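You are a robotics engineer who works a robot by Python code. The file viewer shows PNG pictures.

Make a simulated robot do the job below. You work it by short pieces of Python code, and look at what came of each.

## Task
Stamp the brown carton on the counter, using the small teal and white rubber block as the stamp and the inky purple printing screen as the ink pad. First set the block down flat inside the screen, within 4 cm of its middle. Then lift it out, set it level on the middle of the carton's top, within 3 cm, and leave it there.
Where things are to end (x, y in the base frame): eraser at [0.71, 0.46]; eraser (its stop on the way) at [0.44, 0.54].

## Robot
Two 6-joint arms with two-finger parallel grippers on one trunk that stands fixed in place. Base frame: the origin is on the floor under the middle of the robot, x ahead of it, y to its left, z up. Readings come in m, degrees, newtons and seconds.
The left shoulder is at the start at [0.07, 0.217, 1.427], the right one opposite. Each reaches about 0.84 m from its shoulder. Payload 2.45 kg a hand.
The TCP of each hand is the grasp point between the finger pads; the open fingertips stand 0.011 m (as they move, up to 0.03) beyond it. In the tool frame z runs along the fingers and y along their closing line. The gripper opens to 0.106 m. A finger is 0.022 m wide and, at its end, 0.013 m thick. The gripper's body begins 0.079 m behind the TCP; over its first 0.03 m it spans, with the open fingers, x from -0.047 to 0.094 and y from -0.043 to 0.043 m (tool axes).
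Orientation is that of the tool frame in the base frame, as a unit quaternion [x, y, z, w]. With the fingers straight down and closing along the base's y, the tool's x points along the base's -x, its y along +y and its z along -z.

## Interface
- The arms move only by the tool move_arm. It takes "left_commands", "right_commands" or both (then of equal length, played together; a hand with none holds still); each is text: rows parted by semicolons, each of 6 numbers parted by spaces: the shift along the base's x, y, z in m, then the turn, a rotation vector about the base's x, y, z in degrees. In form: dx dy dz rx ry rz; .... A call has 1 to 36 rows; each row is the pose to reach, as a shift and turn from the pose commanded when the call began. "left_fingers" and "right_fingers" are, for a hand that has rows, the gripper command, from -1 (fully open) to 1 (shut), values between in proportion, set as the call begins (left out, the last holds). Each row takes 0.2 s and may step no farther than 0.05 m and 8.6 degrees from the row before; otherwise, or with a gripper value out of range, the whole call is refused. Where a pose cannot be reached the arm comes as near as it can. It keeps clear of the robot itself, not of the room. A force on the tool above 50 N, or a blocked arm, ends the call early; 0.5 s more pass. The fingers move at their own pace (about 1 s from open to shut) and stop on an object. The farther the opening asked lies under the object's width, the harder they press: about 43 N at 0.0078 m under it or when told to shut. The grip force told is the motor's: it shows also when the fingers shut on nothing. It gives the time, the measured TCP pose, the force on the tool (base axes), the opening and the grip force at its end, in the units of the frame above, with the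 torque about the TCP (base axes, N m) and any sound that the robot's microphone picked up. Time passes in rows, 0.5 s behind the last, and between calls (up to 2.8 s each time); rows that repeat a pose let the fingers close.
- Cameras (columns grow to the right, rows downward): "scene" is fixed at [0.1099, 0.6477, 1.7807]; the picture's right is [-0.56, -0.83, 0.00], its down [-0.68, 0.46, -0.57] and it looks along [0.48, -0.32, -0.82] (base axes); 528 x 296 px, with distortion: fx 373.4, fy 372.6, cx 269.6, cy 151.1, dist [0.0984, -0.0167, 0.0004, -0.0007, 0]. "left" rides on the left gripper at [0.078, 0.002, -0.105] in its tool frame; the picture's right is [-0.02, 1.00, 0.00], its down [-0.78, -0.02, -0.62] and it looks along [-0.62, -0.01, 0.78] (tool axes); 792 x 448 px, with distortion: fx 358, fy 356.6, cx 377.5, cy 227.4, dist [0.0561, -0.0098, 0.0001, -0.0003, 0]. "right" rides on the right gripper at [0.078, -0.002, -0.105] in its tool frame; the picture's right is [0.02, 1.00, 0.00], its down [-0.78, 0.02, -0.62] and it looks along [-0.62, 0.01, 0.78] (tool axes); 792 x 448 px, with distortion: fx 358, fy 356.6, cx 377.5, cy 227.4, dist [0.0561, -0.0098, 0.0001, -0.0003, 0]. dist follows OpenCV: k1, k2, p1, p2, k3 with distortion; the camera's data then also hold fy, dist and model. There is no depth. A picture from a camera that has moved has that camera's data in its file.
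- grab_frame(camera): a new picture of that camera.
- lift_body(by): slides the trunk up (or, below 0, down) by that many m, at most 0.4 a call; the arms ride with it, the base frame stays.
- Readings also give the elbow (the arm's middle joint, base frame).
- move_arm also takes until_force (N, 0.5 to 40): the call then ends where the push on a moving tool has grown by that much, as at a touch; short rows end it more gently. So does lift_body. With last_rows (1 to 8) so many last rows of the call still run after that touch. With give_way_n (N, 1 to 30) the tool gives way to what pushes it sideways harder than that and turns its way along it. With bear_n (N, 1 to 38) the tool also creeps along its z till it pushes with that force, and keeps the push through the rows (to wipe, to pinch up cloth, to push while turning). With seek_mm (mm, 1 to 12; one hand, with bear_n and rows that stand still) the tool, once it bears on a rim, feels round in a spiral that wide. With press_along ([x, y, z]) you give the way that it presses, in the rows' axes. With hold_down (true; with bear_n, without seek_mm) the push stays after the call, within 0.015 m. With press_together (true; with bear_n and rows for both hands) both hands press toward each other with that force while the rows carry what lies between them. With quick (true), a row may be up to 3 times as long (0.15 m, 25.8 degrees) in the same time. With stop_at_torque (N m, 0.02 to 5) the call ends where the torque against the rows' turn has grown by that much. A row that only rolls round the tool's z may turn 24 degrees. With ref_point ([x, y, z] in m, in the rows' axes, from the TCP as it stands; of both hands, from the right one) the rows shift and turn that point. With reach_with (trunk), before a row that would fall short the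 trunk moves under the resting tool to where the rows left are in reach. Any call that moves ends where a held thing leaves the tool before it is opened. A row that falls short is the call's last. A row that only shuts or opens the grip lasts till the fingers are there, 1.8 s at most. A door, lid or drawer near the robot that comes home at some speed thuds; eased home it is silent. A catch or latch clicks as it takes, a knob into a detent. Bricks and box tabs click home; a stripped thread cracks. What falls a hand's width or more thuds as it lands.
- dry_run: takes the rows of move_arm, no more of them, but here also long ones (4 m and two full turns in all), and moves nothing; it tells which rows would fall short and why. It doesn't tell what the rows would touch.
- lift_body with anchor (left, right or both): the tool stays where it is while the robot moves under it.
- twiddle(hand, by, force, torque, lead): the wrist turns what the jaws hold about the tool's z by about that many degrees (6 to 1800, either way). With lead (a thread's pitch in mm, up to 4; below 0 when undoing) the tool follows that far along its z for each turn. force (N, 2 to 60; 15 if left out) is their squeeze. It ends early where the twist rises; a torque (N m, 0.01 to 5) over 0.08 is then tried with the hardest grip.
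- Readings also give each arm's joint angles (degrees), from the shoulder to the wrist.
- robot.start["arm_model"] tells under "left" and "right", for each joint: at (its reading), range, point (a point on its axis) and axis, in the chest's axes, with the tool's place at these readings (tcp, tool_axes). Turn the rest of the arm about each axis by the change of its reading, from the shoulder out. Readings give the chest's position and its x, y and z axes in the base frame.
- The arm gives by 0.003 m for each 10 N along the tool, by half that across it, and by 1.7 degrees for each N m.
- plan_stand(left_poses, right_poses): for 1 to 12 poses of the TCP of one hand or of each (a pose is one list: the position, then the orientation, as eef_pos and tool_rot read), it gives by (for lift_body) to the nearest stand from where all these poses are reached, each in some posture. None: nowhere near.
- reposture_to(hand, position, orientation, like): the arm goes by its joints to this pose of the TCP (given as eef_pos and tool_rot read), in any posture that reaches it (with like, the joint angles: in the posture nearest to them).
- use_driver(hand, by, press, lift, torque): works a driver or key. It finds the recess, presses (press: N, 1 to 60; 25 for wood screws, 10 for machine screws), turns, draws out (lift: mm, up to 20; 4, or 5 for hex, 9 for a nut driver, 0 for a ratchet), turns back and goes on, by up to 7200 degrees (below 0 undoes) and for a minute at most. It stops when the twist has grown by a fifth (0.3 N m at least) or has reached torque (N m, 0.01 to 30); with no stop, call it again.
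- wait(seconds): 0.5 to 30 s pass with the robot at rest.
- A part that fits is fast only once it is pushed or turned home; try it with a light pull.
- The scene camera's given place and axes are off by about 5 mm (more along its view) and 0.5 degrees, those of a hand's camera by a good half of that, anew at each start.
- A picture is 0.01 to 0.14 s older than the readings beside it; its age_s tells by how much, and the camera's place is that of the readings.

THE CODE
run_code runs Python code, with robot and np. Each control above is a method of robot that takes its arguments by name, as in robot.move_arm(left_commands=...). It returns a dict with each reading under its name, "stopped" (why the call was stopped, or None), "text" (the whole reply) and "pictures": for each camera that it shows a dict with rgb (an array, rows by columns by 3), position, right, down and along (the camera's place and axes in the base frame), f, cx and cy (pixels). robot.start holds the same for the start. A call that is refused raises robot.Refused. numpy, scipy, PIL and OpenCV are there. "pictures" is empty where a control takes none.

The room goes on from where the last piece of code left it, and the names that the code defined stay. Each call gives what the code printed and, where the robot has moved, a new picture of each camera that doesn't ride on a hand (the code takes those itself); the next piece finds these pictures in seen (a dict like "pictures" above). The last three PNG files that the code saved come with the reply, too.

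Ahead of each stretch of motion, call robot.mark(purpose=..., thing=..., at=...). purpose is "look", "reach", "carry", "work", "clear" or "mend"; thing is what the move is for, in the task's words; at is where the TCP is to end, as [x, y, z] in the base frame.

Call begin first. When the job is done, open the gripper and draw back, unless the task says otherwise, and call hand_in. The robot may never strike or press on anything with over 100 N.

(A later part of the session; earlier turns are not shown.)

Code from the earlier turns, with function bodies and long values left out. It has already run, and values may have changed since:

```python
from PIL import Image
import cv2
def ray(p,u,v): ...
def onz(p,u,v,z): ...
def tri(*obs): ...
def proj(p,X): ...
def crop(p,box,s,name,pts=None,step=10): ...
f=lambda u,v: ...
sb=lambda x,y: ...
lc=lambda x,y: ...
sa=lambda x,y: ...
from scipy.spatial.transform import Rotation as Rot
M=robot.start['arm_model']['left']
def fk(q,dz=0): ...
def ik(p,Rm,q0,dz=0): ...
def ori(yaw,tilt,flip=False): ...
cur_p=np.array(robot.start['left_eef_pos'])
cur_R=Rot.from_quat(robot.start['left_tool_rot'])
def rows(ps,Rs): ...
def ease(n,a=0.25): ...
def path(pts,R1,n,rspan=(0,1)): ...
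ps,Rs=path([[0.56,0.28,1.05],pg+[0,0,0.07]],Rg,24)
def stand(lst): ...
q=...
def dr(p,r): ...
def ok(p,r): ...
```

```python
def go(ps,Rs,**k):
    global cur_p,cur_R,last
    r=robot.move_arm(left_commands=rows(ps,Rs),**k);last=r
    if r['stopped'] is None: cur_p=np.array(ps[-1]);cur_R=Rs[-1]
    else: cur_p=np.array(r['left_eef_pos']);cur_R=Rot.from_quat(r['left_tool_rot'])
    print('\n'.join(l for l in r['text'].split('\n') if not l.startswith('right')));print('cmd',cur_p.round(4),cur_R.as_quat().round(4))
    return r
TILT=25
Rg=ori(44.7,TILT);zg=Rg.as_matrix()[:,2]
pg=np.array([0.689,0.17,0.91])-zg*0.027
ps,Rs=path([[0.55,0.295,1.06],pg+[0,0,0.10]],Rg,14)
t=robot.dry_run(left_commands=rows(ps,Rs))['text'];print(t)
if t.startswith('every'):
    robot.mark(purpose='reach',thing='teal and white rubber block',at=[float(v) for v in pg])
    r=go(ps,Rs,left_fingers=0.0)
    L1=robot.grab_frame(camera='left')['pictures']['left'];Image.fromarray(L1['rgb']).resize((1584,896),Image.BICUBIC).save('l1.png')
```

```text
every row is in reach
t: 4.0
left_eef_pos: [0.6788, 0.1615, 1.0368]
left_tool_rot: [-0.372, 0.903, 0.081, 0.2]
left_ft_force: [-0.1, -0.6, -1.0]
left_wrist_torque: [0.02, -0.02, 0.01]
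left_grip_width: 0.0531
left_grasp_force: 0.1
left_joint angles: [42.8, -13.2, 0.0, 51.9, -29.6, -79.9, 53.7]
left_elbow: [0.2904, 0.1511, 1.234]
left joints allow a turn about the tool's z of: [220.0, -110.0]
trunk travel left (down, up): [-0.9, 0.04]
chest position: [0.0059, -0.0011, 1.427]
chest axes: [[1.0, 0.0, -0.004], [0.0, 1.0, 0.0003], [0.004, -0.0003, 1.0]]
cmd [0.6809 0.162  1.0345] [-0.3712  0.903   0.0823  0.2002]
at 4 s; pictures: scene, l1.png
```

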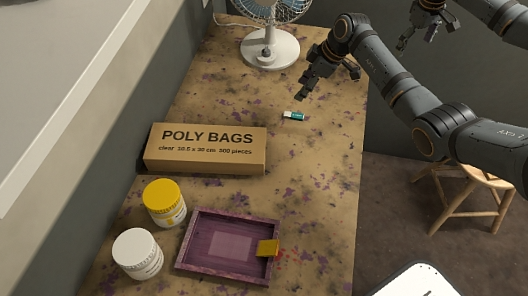

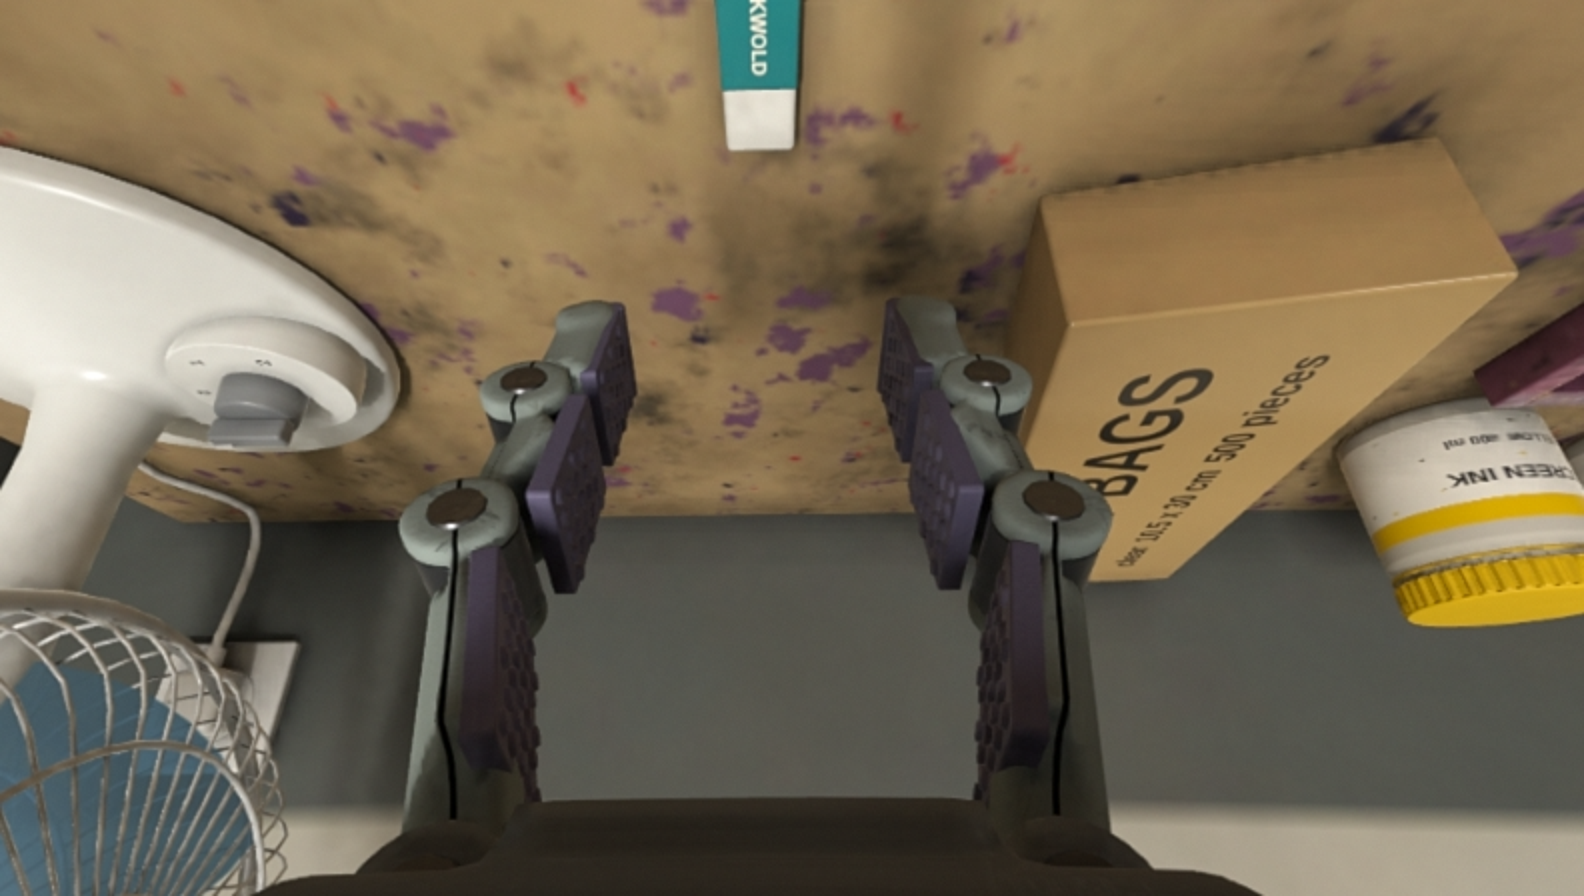

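```python
l1=lambda x,y:(L1,x/2-.5,y/2-.5)
S1=seen['scene']
print('carton bottom',tri(lc(453,746),l1(1439,140)))
print('top near',tri(lc(427,869),l1(1517,273)))
print('top far',tri(lc(266,1056),l1(1070,323)))
print('top end',tri(lc(1120,1176),l1(1167,578)))
print('red',tri(lc(255,930),l1(1008,160)),tri(lc(162,957),l1(900,121)),tri(lc(260,1099),l1(712,297)))
print('dark',tri(lc(303,1130),l1(700,337)),'purple',tri(lc(250,1116),l1(677,302)))
print('block corner',tri(lc(110,1017),l1(794,149)),tri(lc(84,1037),l1(728,150)))
print('block corner S',tri(sa(277,385),l1(794,149)),tri(sa(305,258),l1(728,150)))
for z in (.905,.91,.915,.92):
    print(z,[onz(*l1(*a),z).round(4).tolist() for a in [(728,150),(794,149),(715,0),(801,0),(721,90),(797,89)]])
def tip(p,r,u,v,y):
    o,d=ray(p,u,v);Rt=Rot.from_quat(r['left_tool_rot']).inv()
    o=Rt.apply(o-np.array(r['left_eef_pos']));d=Rt.apply(d)
    return (o+d*(y-o[1])/d[1]).round(4),[(o+d*(x-o[0])/d[0]).round(4) for x in (.011,-.011)]
for a,y in [((625,305),-.0265),((637,390),-.0265),((887,300),.0265),((878,388),.0265)]:
    print(tip(L1,last,*l1(*a)[1:],y))
crop(L1,(230,130,530,310),5,'a.png',step=20)
```

```text
carton bottom (array([0.5652, 0.369 , 0.8954]), [0.0011, 0.0011])
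top near (array([0.5658, 0.3692, 0.9519]), [0.001, 0.001])
top far (array([0.6658, 0.2957, 0.9511]), [0.0013, 0.0013])
top end (array([0.7537, 0.6247, 0.9524]), [0.0009, 0.0009])
red (array([0.6664, 0.2737, 0.8918]), [0.0004, 0.0004]) (array([0.6823, 0.2317, 0.8923]), [0.0008, 0.0008]) (array([0.7944, 0.2448, 0.8911]), [0.0014, 0.0014])
dark (array([0.821 , 0.2597, 0.8919]), [0.0011, 0.0011]) purple (array([0.809 , 0.2362, 0.8907]), [0.001, 0.001])
block corner (array([0.7076, 0.2067, 0.9033]), [0.001, 0.001]) (array([0.7224, 0.1909, 0.903 ]), [0.0014, 0.0014])
block corner S (array([0.7021, 0.2006, 0.9137]), [0.0005, 0.0005]) (array([0.7167, 0.1858, 0.9141]), [0.0001, 0.0001])
0.905 [[0.7227, 0.1909, 0.905], [0.7076, 0.2064, 0.905], [0.6895, 0.157, 0.905], [0.6738, 0.1736, 0.905], [0.7081, 0.1752, 0.905], [0.6922, 0.1915, 0.905]]
0.91 [[0.7195, 0.1881, 0.91], [0.7048, 0.2032, 0.91], [0.6871, 0.155, 0.91], [0.6718, 0.1713, 0.91], [0.7052, 0.1728, 0.91], [0.6897, 0.1887, 0.91]]
0.915 [[0.7162, 0.1853, 0.915], [0.7019, 0.2, 0.915], [0.6847, 0.1531, 0.915], [0.6698, 0.1689, 0.915], [0.7024, 0.1704, 0.915], [0.6873, 0.1859, 0.915]]
0.92 [[0.713, 0.1825, 0.92], [0.6991, 0.1968, 0.92], [0.6823, 0.1512, 0.92], [0.6678, 0.1666, 0.92], [0.6995, 0.168, 0.92], [0.6849, 0.1831, 0.92]]
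(array([ 0.0119, -0.0265,  0.0245]), [array([ 0.011 , -0.0269,  0.0264]), array([-0.011 , -0.0363,  0.0707])])
(array([-0.0076, -0.0265,  0.0235]), [array([ 0.011 , -0.0204, -0.0052]), array([-0.011 , -0.0276,  0.0286])])
(array([0.0097, 0.0265, 0.0288]), [array([0.011 , 0.026 , 0.0262]), array([-0.011 ,  0.0343,  0.0705])])
(array([-0.0118,  0.0265,  0.0288]), [array([ 0.011,  0.02 , -0.006]), array([-0.011 ,  0.0263,  0.0276])])
at 4 s; pictures: a.png
```

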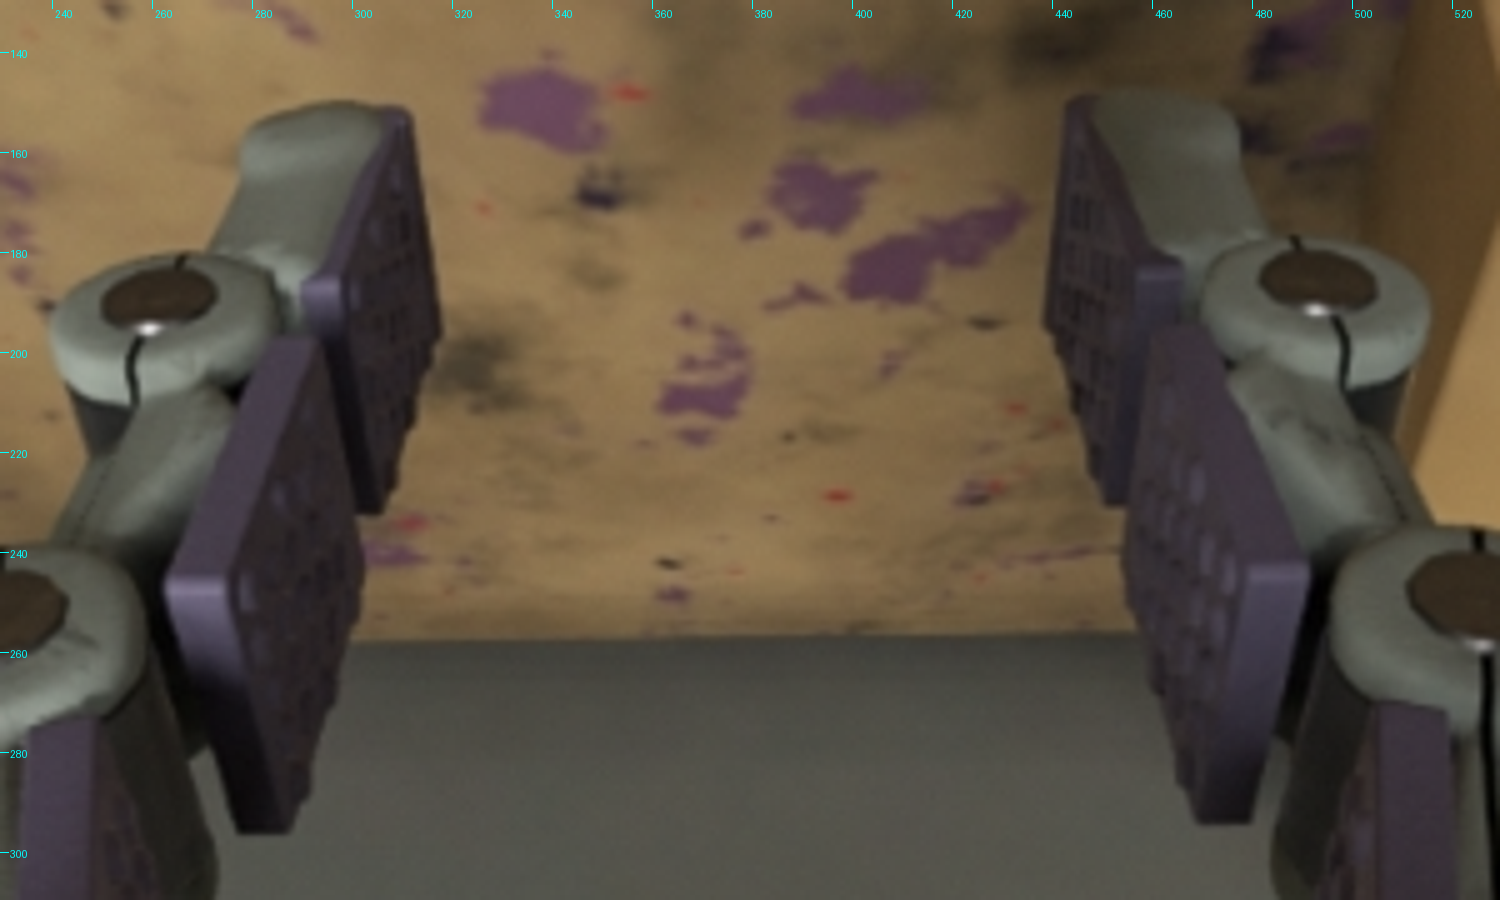

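```python
robot.mark(purpose='reach',thing='teal and white rubber block',at=[0.687,0.171,0.928])
r=robot.lift_body(by=-0.06);last=r;print(r['text'])
cur_p=cur_p+[0,0,-0.06]
L2=robot.grab_frame(camera='left')['pictures']['left'];Image.fromarray(L2['rgb']).resize((1584,896),Image.BICUBIC).save('l2.png')
print({k:v for k,v in L1.items() if k!='rgb'},{k:v for k,v in L2.items() if k!='rgb'})
```

```text
t: 5.3
left_eef_pos: [0.6785, 0.162, 0.9766]
left_tool_rot: [-0.371, 0.903, 0.082, 0.202]
left_ft_force: [1.2, 0.8, 0.3]
left_wrist_torque: [0.04, -0.03, 0.02]
left_grip_width: 0.0531
left_grasp_force: 0.2
left_joint angles: [42.7, -13.2, 0.0, 52.2, -29.6, -80.0, 53.6]
left_elbow: [0.2896, 0.1479, 1.1729]
right_eef_pos: [0.6413, -0.2175, 0.9658]
right_tool_rot: [0.0, 1.0, 0.0, 0.0]
right_ft_force: [0.1, -0.2, 0.0]
right_wrist_torque: [0.0, 0.02, -0.02]
right_grip_width: 0.1056
right_grasp_force: 0.1
right_joint angles: [48.7, 0.0, 0.0, 45.2, -0.1, -93.9, 0.0]
right_elbow: [0.3151, -0.2163, 1.1954]
trunk travel left (down, up): [-0.84, 0.1]
chest position: [0.006, -0.0007, 1.3676]
chest axes: [[1.0, 0.0, -0.004], [0.0, 1.0, 0.0004], [0.004, -0.0004, 1.0]]
{'position': array([0.5962, 0.0817, 1.1011]), 'right': array([-0.6886,  0.7251,  0.0064]), 'down': array([0.3284, 0.3041, 0.8942]), 'along': array([ 0.6465,  0.6178, -0.4475]), 'f': 358.0, 'cx': 377.5, 'cy': 227.4, 'fy': 356.6, 'dist': array([ 0.0561, -0.0098,  0.0001, -0.0003,  0.    ]), 'model': 'radial', 'age_s': 0.02} {'position': array([0.5963, 0.082 , 1.0408]), 'right': array([-0.6887,  0.7251,  0.0048]), 'down': array([0.3274, 0.3051, 0.8943]), 'along': array([ 0.647 ,  0.6175, -0.4475]), 'f': 358.0, 'cx': 377.5, 'cy': 227.4, 'fy': 356.6, 'dist': array([ 0.0561, -0.0098,  0.0001, -0.0003,  0.    ]), 'model': 'radial',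 'age_s': 0.018}
at 5 s; pictures: scene, l2.png
```

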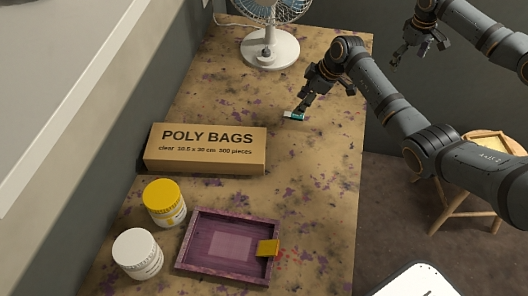

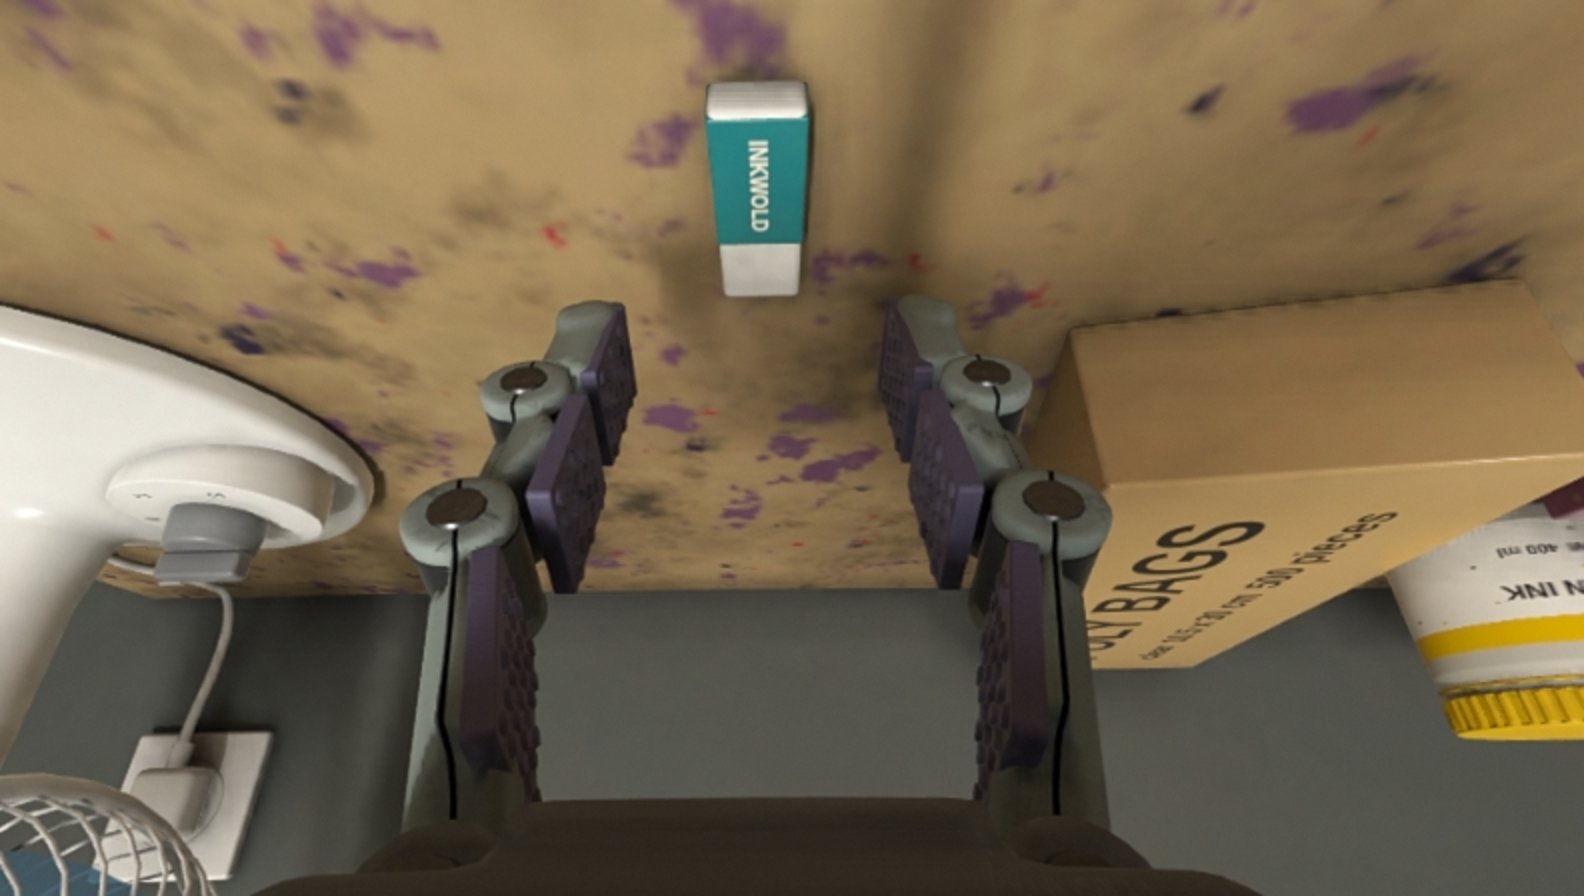

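```python
l2=lambda x,y:(L2,x/2-.5,y/2-.5)
for n,a,b in [('red',(575,92),(555,235)),('red2',(177,88),(102,233)),('dark',(380,158),(338,294)),('p',(680,229),(672,354)),('p2',(816,188),(822,319)),('dk',(1318,50),(1393,199)),('b1',(728,150),(725,296)),('b2',(794,149),(799,294)),('s1',(721,90),(718,244)),('s2',(797,89),(803,243)),('ct',(1070,323),(1109,486))]:
    print(n,tri(l1(*a),l2(*b)))
def ortho(p,z,x0,x1,y0,y1,res=0.0005):
    xs=np.arange(x0,x1,res);ys=np.arange(y0,y1,res)
    X,Y=np.meshgrid(xs,ys[::-1]);W=np.stack([X,Y,np.full_like(X,z)],-1)-p['position']
    c=np.stack([W@p['right'],W@p['down'],W@p['along']],-1)
    K=np.array([[p['f'],0,p['cx']],[0,p['fy'],p['cy']],[0,0,1]])
    uv=cv2.projectPoints(c.reshape(-1,3),np.zeros(3),np.zeros(3),K,np.array(p['dist'],float))[0].reshape(X.shape+(2,)).astype(np.float32)
    return cv2.remap(p['rgb'],uv[...,0],uv[...,1],cv2.INTER_CUBIC)
for box in [(0.73,0.80,0.10,0.17),(0.65,0.70,0.215,0.28)]:
    sc=[]
    for z in np.arange(.884,.91,.001):
        a=ortho(L1,z,*box).astype(np.float32);b=ortho(L2,z,*box).astype(np.float32)
        a-=cv2.GaussianBlur(a,(0,0),12);b-=cv2.GaussianBlur(b,(0,0),12)
        sc.append((round(float(np.corrcoef(a.ravel(),b.ravel())[0,1]),3),round(z,3)))
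    print(sorted(sc)[-3:])
for z in (.904,.906,.908):
    print(z,[onz(*l2(*a),z).round(4).tolist() for a in [(725,296),(799,294),(707,120),(809,118),(708,110),(806,108)]])
print([onz(*l2(*a),.894).round(4).tolist() for a in [(710,83),(805,82)]])
crop(L2,(330,30,430,160),8,'a.png')
```

```text
red (array([0.7482, 0.1482, 0.8921]), [0.0001, 0.0001])
red2 (array([0.8329, 0.0594, 0.893 ]), [0.0, 0.0])
dark (array([0.8178, 0.1128, 0.8923]), [0.0, 0.0])
p (array([0.7729, 0.2092, 0.8914]), [0.0003, 0.0003])
p2 (array([0.7217, 0.2331, 0.8917]), [0.0003, 0.0003])
dk (array([0.5848, 0.3061, 0.8917]), [0.0005, 0.0005])
b1 (array([0.7228, 0.1907, 0.905 ]), [0.0002, 0.0002])
b2 (array([0.7085, 0.2072, 0.9036]), [0.0002, 0.0002])
s1 (array([0.7078, 0.1749, 0.9055]), [0.0, 0.0])
s2 (array([0.6921, 0.1912, 0.9053]), [0.0001, 0.0001])
ct (array([0.6667, 0.2957, 0.9522]), [0.0003, 0.0003])
[(0.326, np.float64(0.895)), (0.33, np.float64(0.893)), (0.331, np.float64(0.894))]
[(0.625, np.float64(0.894)), (0.636, np.float64(0.892)), (0.639, np.float64(0.893))]
0.904 [[0.7238, 0.1914, 0.904], [0.7083, 0.2067, 0.904], [0.682, 0.1495, 0.904], [0.6664, 0.1654, 0.904], [0.68, 0.1481, 0.904], [0.6651, 0.1631, 0.904]]
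0.906 [[0.722, 0.1898, 0.906], [0.7066, 0.2048, 0.906], [0.6807, 0.1485, 0.906], [0.6653, 0.1642, 0.906], [0.6787, 0.1472, 0.906], [0.6641, 0.1619, 0.906]]
0.908 [[0.7201, 0.1882, 0.908], [0.705, 0.203, 0.908], [0.6795, 0.1476, 0.908], [0.6643, 0.163, 0.908], [0.6775, 0.1462, 0.908], [0.6631, 0.1608, 0.908]]
[[0.6806, 0.1489, 0.894], [0.6659, 0.1641, 0.894]]
at 5 s; pictures: a.png
```

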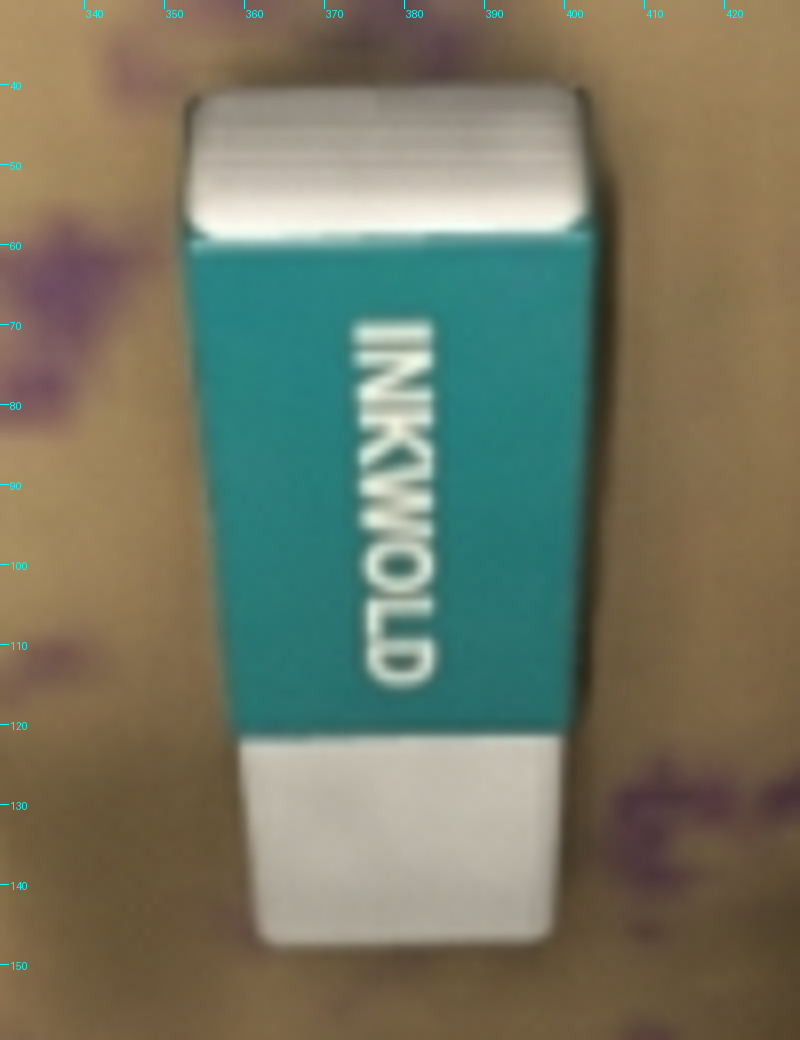

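```python
cur_p=np.array(last['left_eef_pos'])
pg=np.array([0.6885,0.1718,0.9275])
ps,Rs=path([pg+[-0.002,-0.002,0.025],pg],Rg,8)
t=robot.dry_run(left_commands=rows(ps,Rs))['text'];print(t)
if t.startswith('every'):
    robot.mark(purpose='reach',thing='teal and white rubber block',at=[float(v) for v in pg])
    r=go(ps,Rs,left_fingers=0.28,until_force=6)
    L3=robot.grab_frame(camera='left')['pictures']['left'];crop(L3,(200,60,560,300),4,'l3.png',step=20)
```

```text
every row is in reach
t: 8.8
left_eef_pos: [0.6879, 0.1705, 0.9293]
left_tool_rot: [-0.372, 0.903, 0.081, 0.201]
left_ft_force: [-0.3, 0.6, 0.2]
left_wrist_torque: [0.01, 0.0, -0.02]
left_grip_width: 0.0379
left_grasp_force: 0.0
left_joint angles: [47.4, -10.9, 0.0, 36.0, -28.6, -69.5, 58.6]
left_elbow: [0.3043, 0.1606, 1.1896]
left joints allow a turn about the tool's z of: [230.0, -110.0]
trunk travel left (down, up): [-0.84, 0.1]
chest position: [0.0061, -0.0005, 1.3678]
chest axes: [[1.0, 0.0, -0.0041], [0.0, 1.0, 0.0003], [0.0041, -0.0003, 1.0]]
cmd [0.6885 0.1718 0.9275] [-0.3712  0.903   0.0823  0.2002]
at 9 s; pictures: scene, l3.png
```

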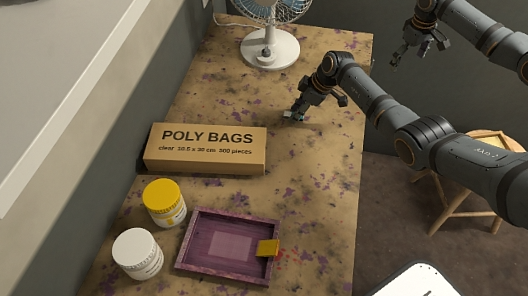

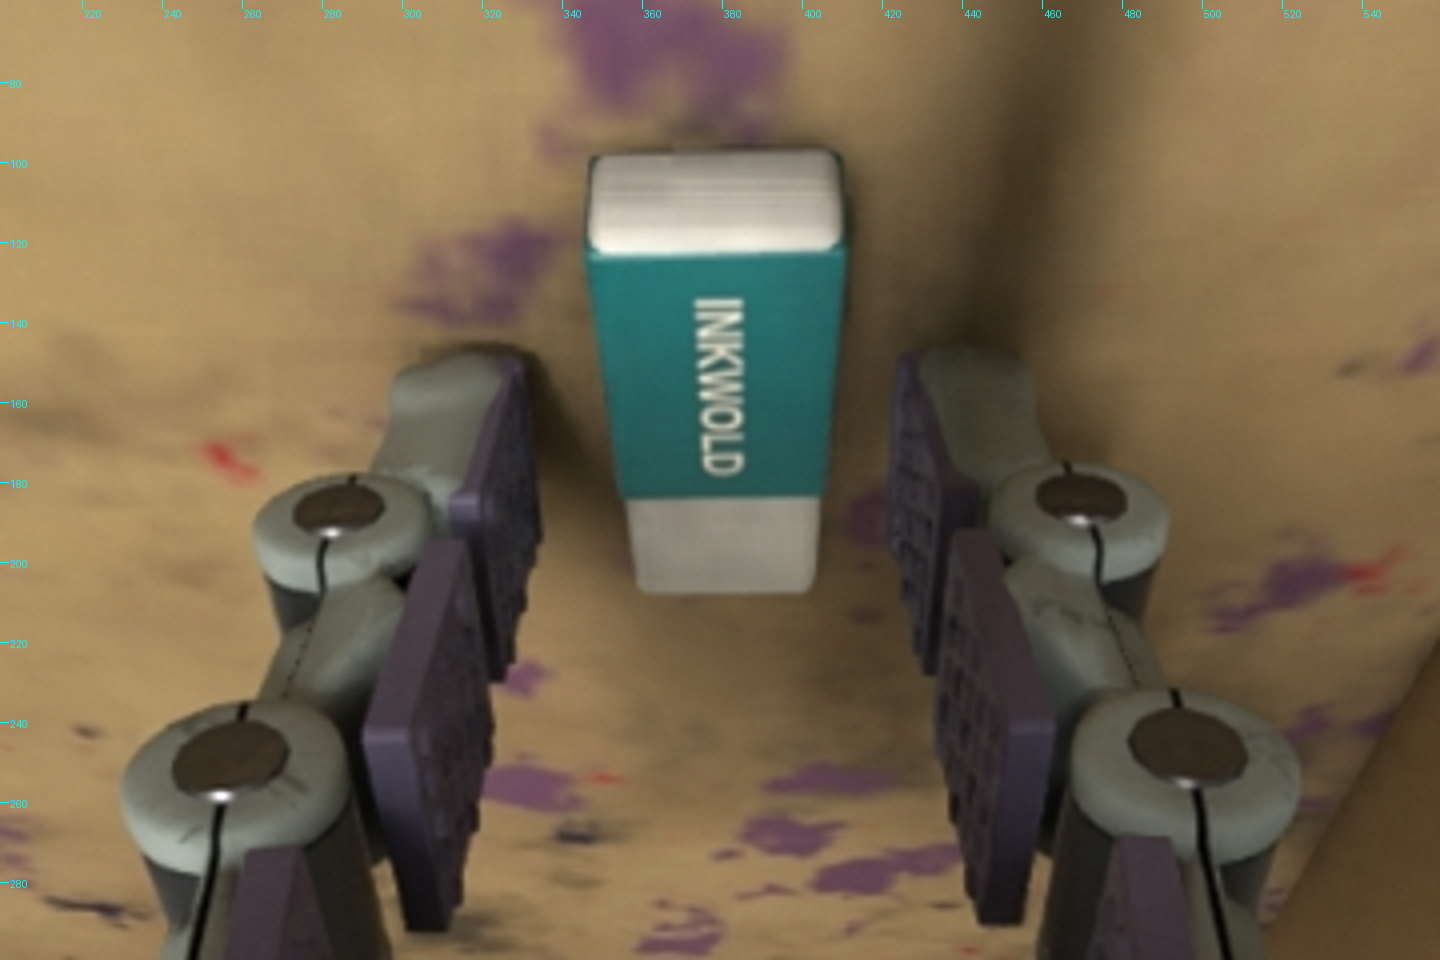

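```python
l3=lambda x,y:(L3,200+x/4-.5,60+y/4-.5)
print(tri(l1(575,92),l3(226,460)),tri(l1(721,90),l3(622,500)),tri(l2(707,120),l3(587,257)))
robot.mark(purpose='reach',thing='teal and white rubber block',at=[0.688,0.171,0.928])
r=go([cur_p+[0,0,-0.0012]]*4,[Rg]*4,left_fingers=0.72)
grasp=r
L4=robot.grab_frame(camera='left')['pictures']['left'];crop(L4,(200,60,560,300),4,'l4.png',step=20)
for z in (.893,.897,.90):
    print(z,np.mean([onz(*lc(*a),z) for a in [(832,367),(1019,194),(1221,438),(1035,571)]],0))
print(tri(lc(1037,799),l1(1490,404)))
```

```text
(array([0.7485, 0.1483, 0.8916]), [0.0001, 0.0001]) (array([0.7082, 0.1758, 0.9043]), [0.0004, 0.0004]) (array([0.6826, 0.1504, 0.9027]), [0.0002, 0.0002])
t: 10.1
left_eef_pos: [0.6886, 0.1706, 0.9265]
left_tool_rot: [-0.371, 0.903, 0.081, 0.199]
left_ft_force: [0.2, -1.1, -0.2]
left_mean force: [0.27, -0.05, -0.22]
left_wrist_torque: [-0.01, -0.01, 0.01]
left_grip_width: 0.0219
left_grasp_force: 33.6
left_joint angles: [47.9, -10.9, 0.0, 34.8, -28.7, -69.0, 59.0]
left_elbow: [0.3069, 0.158, 1.1941]
left joints allow a turn about the tool's z of: [230.0, -110.0]
trunk travel left (down, up): [-0.84, 0.1]
chest position: [0.0062, -0.0005, 1.3678]
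chest axes: [[1.0, 0.0, -0.0042], [0.0, 1.0, 0.0003], [0.0042, -0.0003, 1.0]]
cmd [0.6885 0.1718 0.9263] [-0.3712  0.903   0.0823  0.2002]
0.893 [0.44257565 0.54508046 0.893     ]
0.897 [0.44077768 0.54366324 0.897     ]
0.9 [0.43942921 0.54260033 0.9       ]
(array([0.5765, 0.5687, 0.9134]), [0.0004, 0.0004])
at 10 s; pictures: scene, l4.png
```

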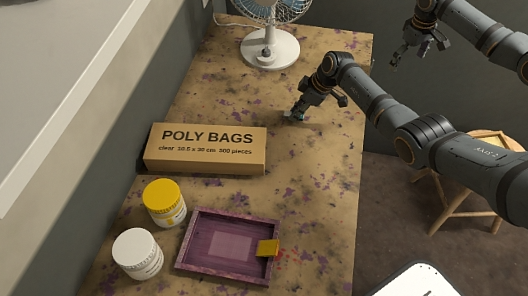

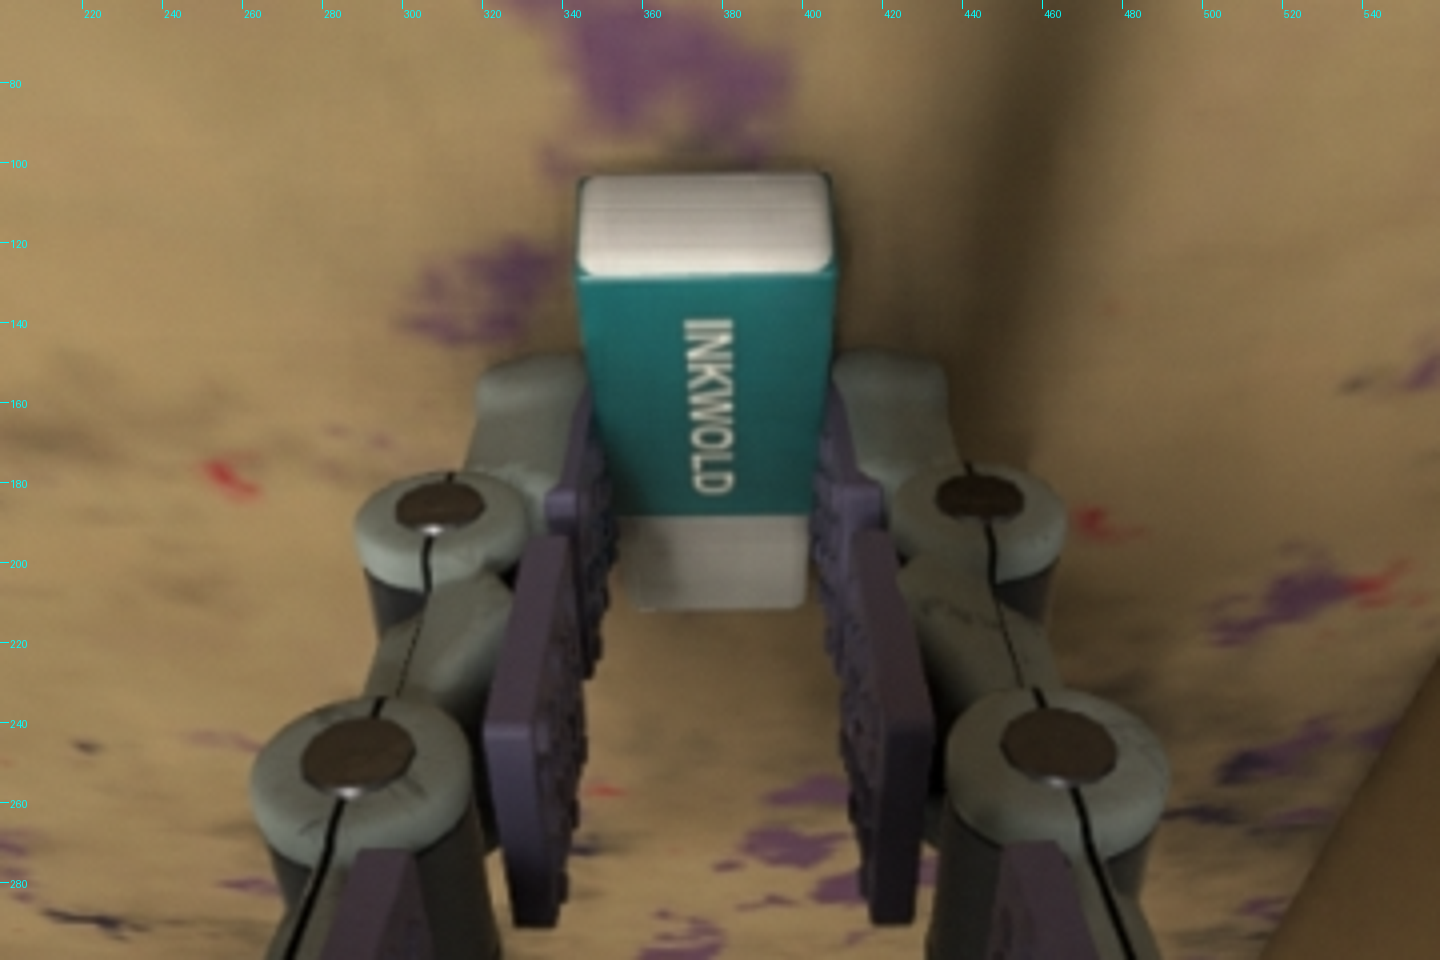

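```python
YS=65;Rs_=ori(YS,TILT);dS=np.array([np.cos(np.radians(YS)),np.sin(np.radians(YS)),0])
pS=np.array([0.441,0.542,0.929])-0.009*dS
ps,Rs=path([[0.682,0.183,0.965],[0.62,0.265,1.012],[0.535,0.385,1.015],[0.452,0.512,0.982],pS+[0,0,0.022]],Rs_,20,rspan=(0.2,0.9))
t=robot.dry_run(left_commands=rows(ps+[pS],Rs+[Rs_]))['text'];print(t)
if t.startswith('every'):
    robot.mark(purpose='carry',thing='teal and white rubber block, into the printing screen',at=[float(v) for v in pS])
    r=go(ps,Rs)
    L5=robot.grab_frame(camera='left')['pictures']['left'];Image.fromarray(L5['rgb']).resize((1584,896),Image.BICUBIC).save('l5.png')
```

```text
every row is in reach
t: 15.2
left_eef_pos: [0.4372, 0.5336, 0.9508]
left_tool_rot: [-0.525, 0.823, 0.116, 0.183]
left_ft_force: [0.2, -0.8, -0.6]
left_wrist_torque: [0.01, 0.03, 0.03]
left_grip_width: 0.0219
left_grasp_force: 33.5
left_joint angles: [-8.6, 54.5, 0.0, 97.4, 29.7, -77.9, 74.6]
left_elbow: [0.0719, 0.459, 1.1926]
left joints allow a turn about the tool's z of: [240.0, -90.0]
trunk travel left (down, up): [-0.84, 0.1]
chest position: [0.0039, 0.0027, 1.3668]
chest axes: [[1.0, 0.0, -0.0031], [0.0, 1.0, -0.0012], [0.0031, 0.0012, 1.0]]
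cmd [0.4372 0.5338 0.951 ] [-0.5246  0.8234  0.1163  0.1825]
at 15 s; pictures: scene, l5.png
```

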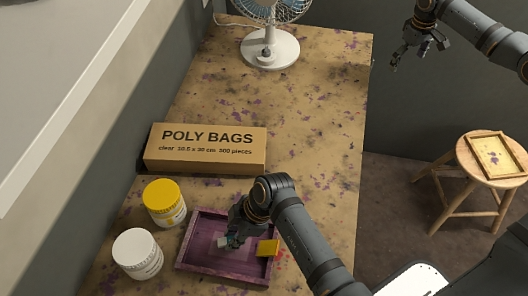

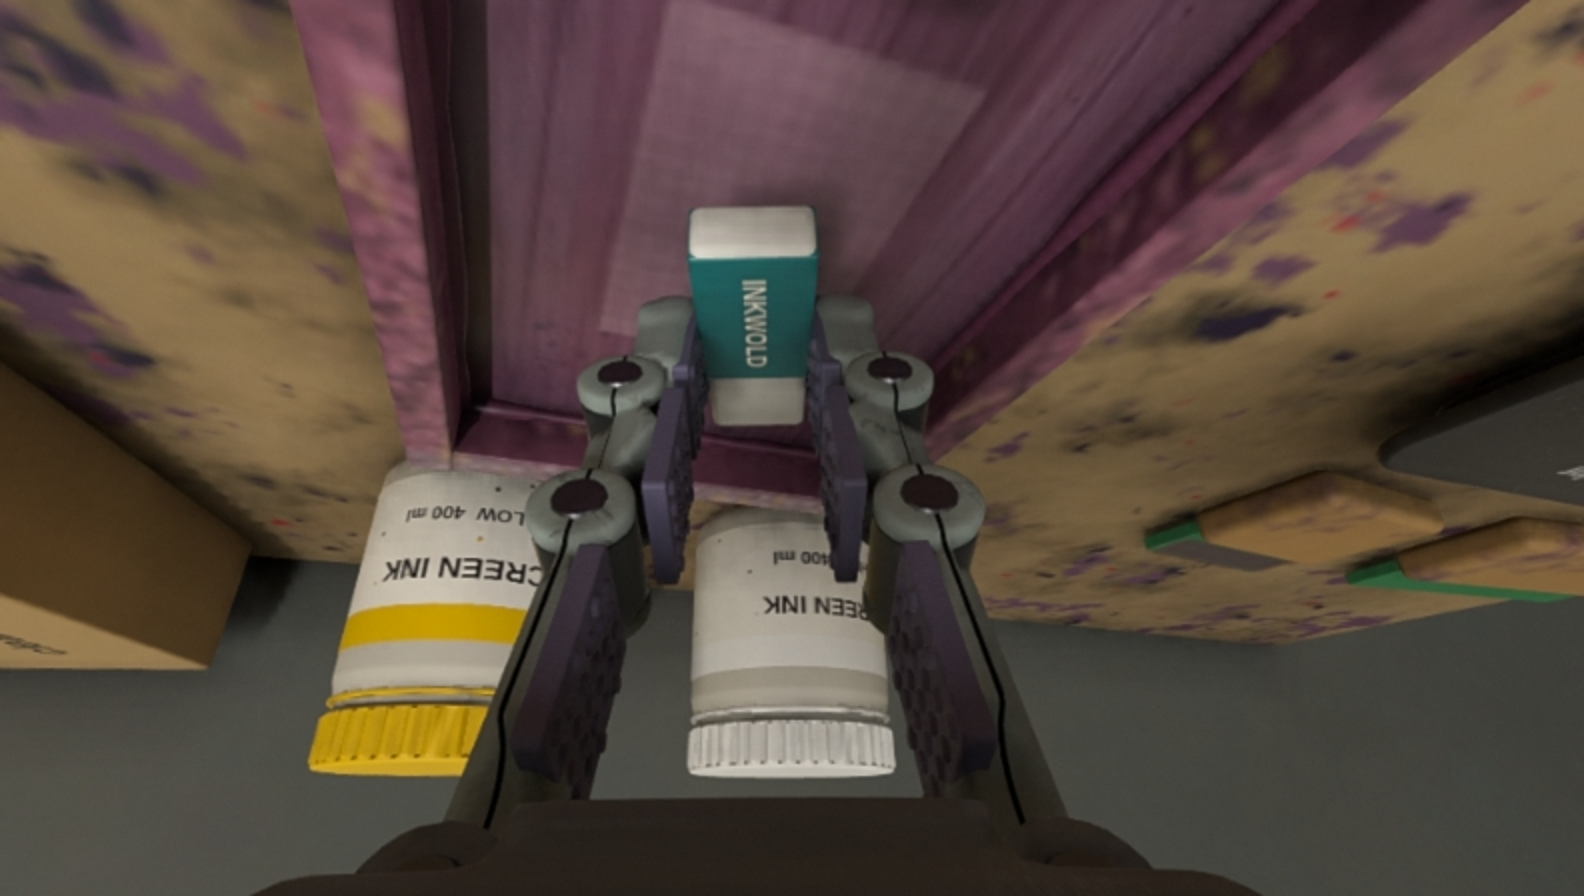

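```python
l5=lambda x,y:(L5,x/2-.5,y/2-.5)
print(tri(lc(1019,194),l5(986,92)),tri(lc(1035,571),l5(598,330)))
robot.mark(purpose='carry',thing='teal and white rubber block, into the printing screen',at=[float(v) for v in pS])
ps=[cur_p+[0,0,-d] for d in (0.005,0.010,0.014,0.017,0.0195,0.0215,0.023,0.0245,0.026,0.0275,0.029)]
r=go(ps,[Rs_]*len(ps),until_force=3)
L6=robot.grab_frame(camera='left')['pictures']['left'];Image.fromarray(L6['rgb']).resize((1584,896),Image.BICUBIC).save('l6.png')
crop(robot.grab_frame(camera='scene')['pictures']['scene'],(160,160,320,296),6,'s.png')
```

```text
(array([0.3884, 0.5321, 0.8919]), [0.0001, 0.0001]) (array([0.4979, 0.5579, 0.8928]), [0.0005, 0.0005])
t: 17.7
left_eef_pos: [0.4373, 0.5332, 0.9287]
left_tool_rot: [-0.525, 0.823, 0.116, 0.183]
left_ft_force: [0.7, 0.2, 2.0]
left_wrist_torque: [-0.01, -0.03, -0.04]
left_grip_width: 0.0219
left_grasp_force: 33.8
left_joint angles: [-7.5, 49.9, 0.0, 94.1, 25.7, -76.3, 72.1]
left_elbow: [0.0758, 0.441, 1.1755]
left joints allow a turn about the tool's z of: [240.0, -100.0]
trunk travel left (down, up): [-0.84, 0.1]
chest position: [0.0038, 0.0022, 1.3668]
chest axes: [[1.0, -0.0001, -0.003], [0.0001, 1.0, -0.0008], [0.003, 0.0008, 1.0]]
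stopped in row 10 (left hand): the force on the tool changed by as much as was asked; the commanded pose now lies on the row's line, as far along as the tool got
cmd [0.4373 0.5332 0.9287] [-0.525  0.823  0.116  0.183]
at 18 s; pictures: scene, l6.png, s.png
```

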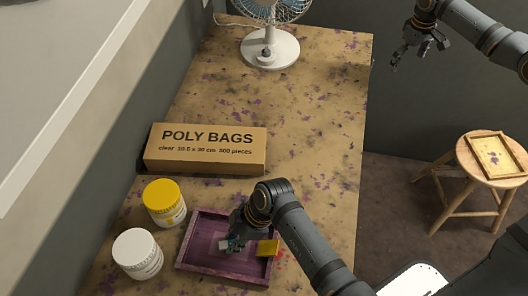

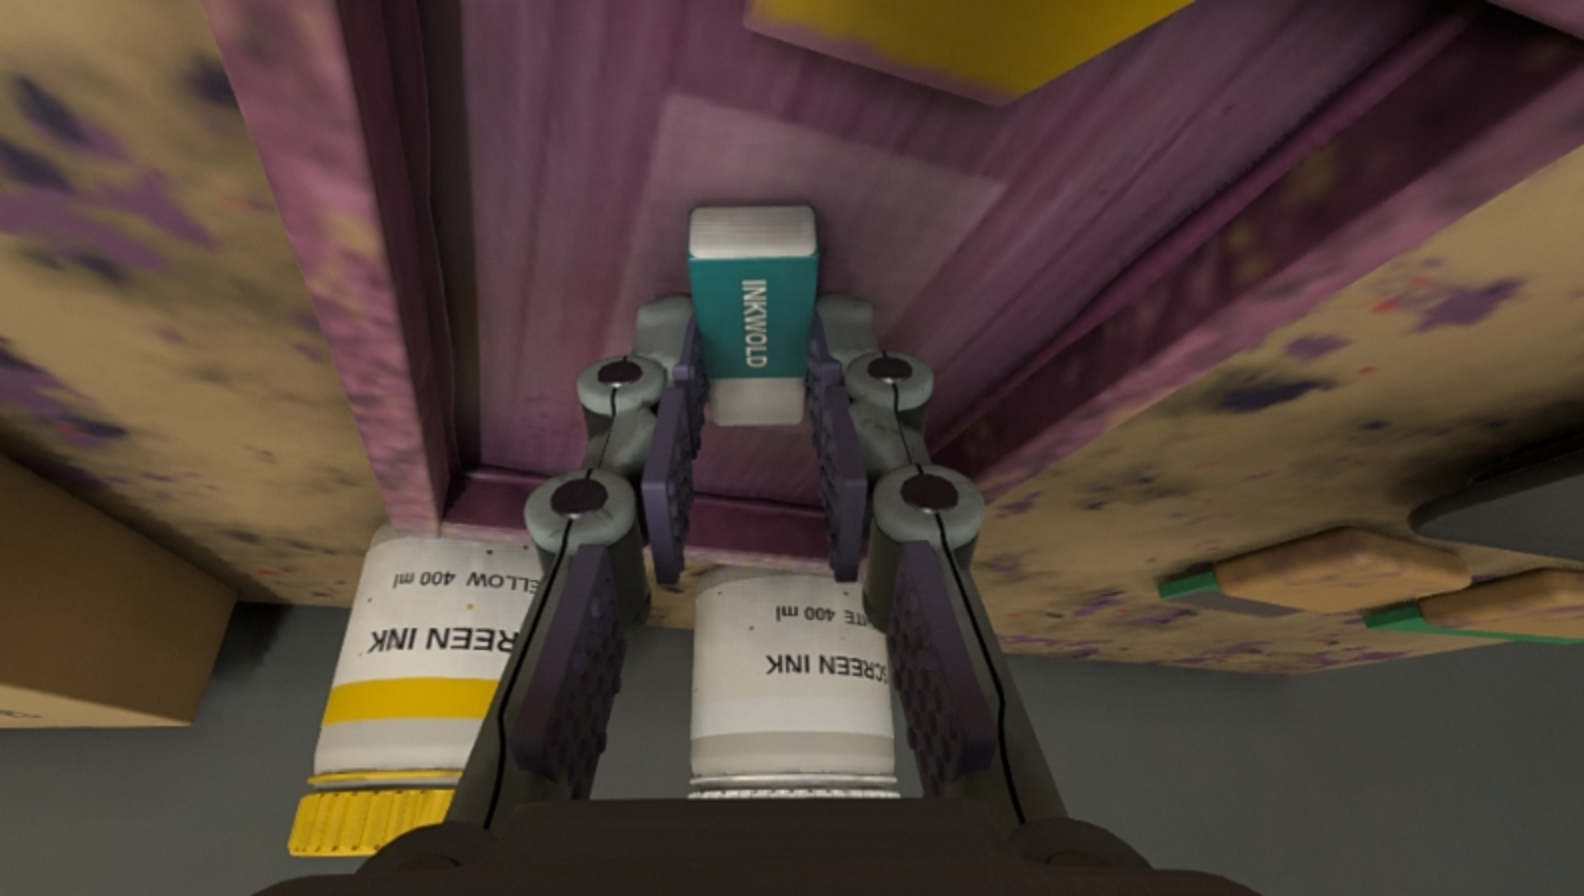

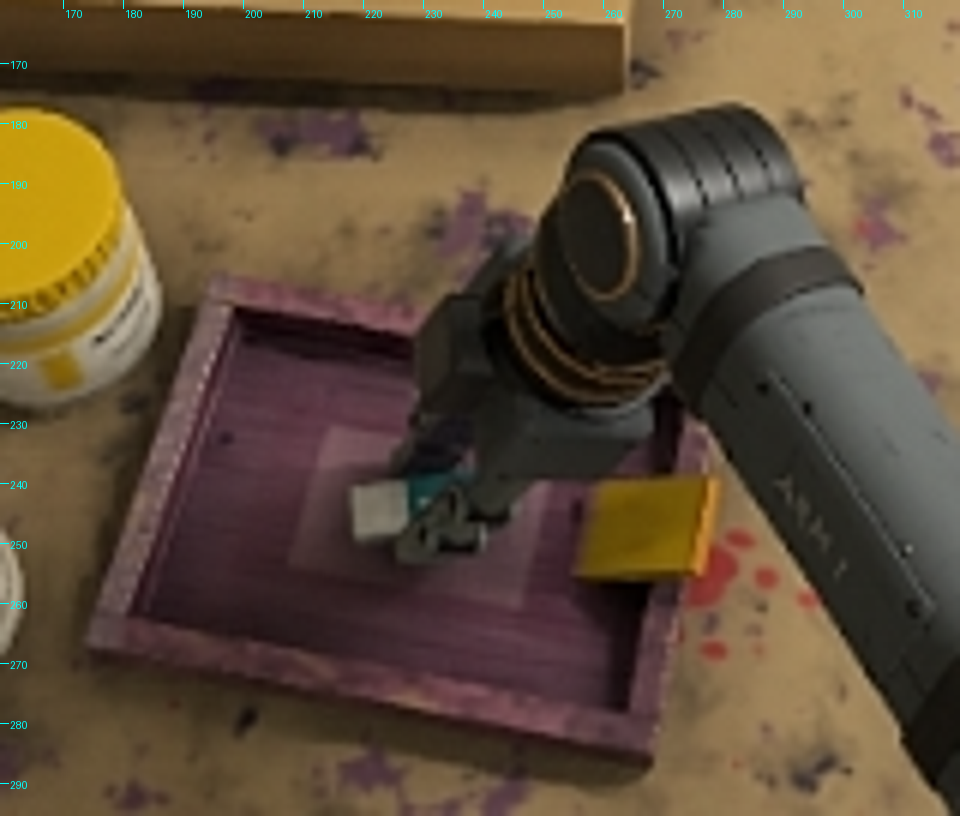

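```python
robot.mark(purpose='carry',thing='teal and white rubber block, set down in the printing screen',at=[float(v) for v in cur_p])
r=go([cur_p.copy()]*4,[cur_R]*4,left_fingers=0.32)
L7=robot.grab_frame(camera='left')['pictures']['left'];crop(L7,(200,30,560,270),4,'l7.png',step=20)
```

```text
t: 19.1
left_eef_pos: [0.4368, 0.5315, 0.9277]
left_tool_rot: [-0.524, 0.824, 0.115, 0.183]
left_ft_force: [0.9, 0.2, 1.7]
left_mean force: [0.26, -0.1, 1.22]
left_wrist_torque: [0.03, -0.02, 0.0]
left_grip_width: 0.036
left_grasp_force: 0.0
left_joint angles: [-7.6, 50.0, 0.0, 94.3, 25.8, -76.3, 72.2]
left_elbow: [0.0739, 0.4449, 1.1732]
left joints allow a turn about the tool's z of: [240.0, -100.0]
trunk travel left (down, up): [-0.84, 0.1]
chest position: [0.0039, 0.0024, 1.3668]
chest axes: [[1.0, 0.0, -0.003], [0.0, 1.0, -0.001], [0.003, 0.001, 1.0]]
cmd [0.4373 0.5332 0.9287] [-0.525  0.823  0.116  0.183]
at 19 s; pictures: scene, l7.png
```

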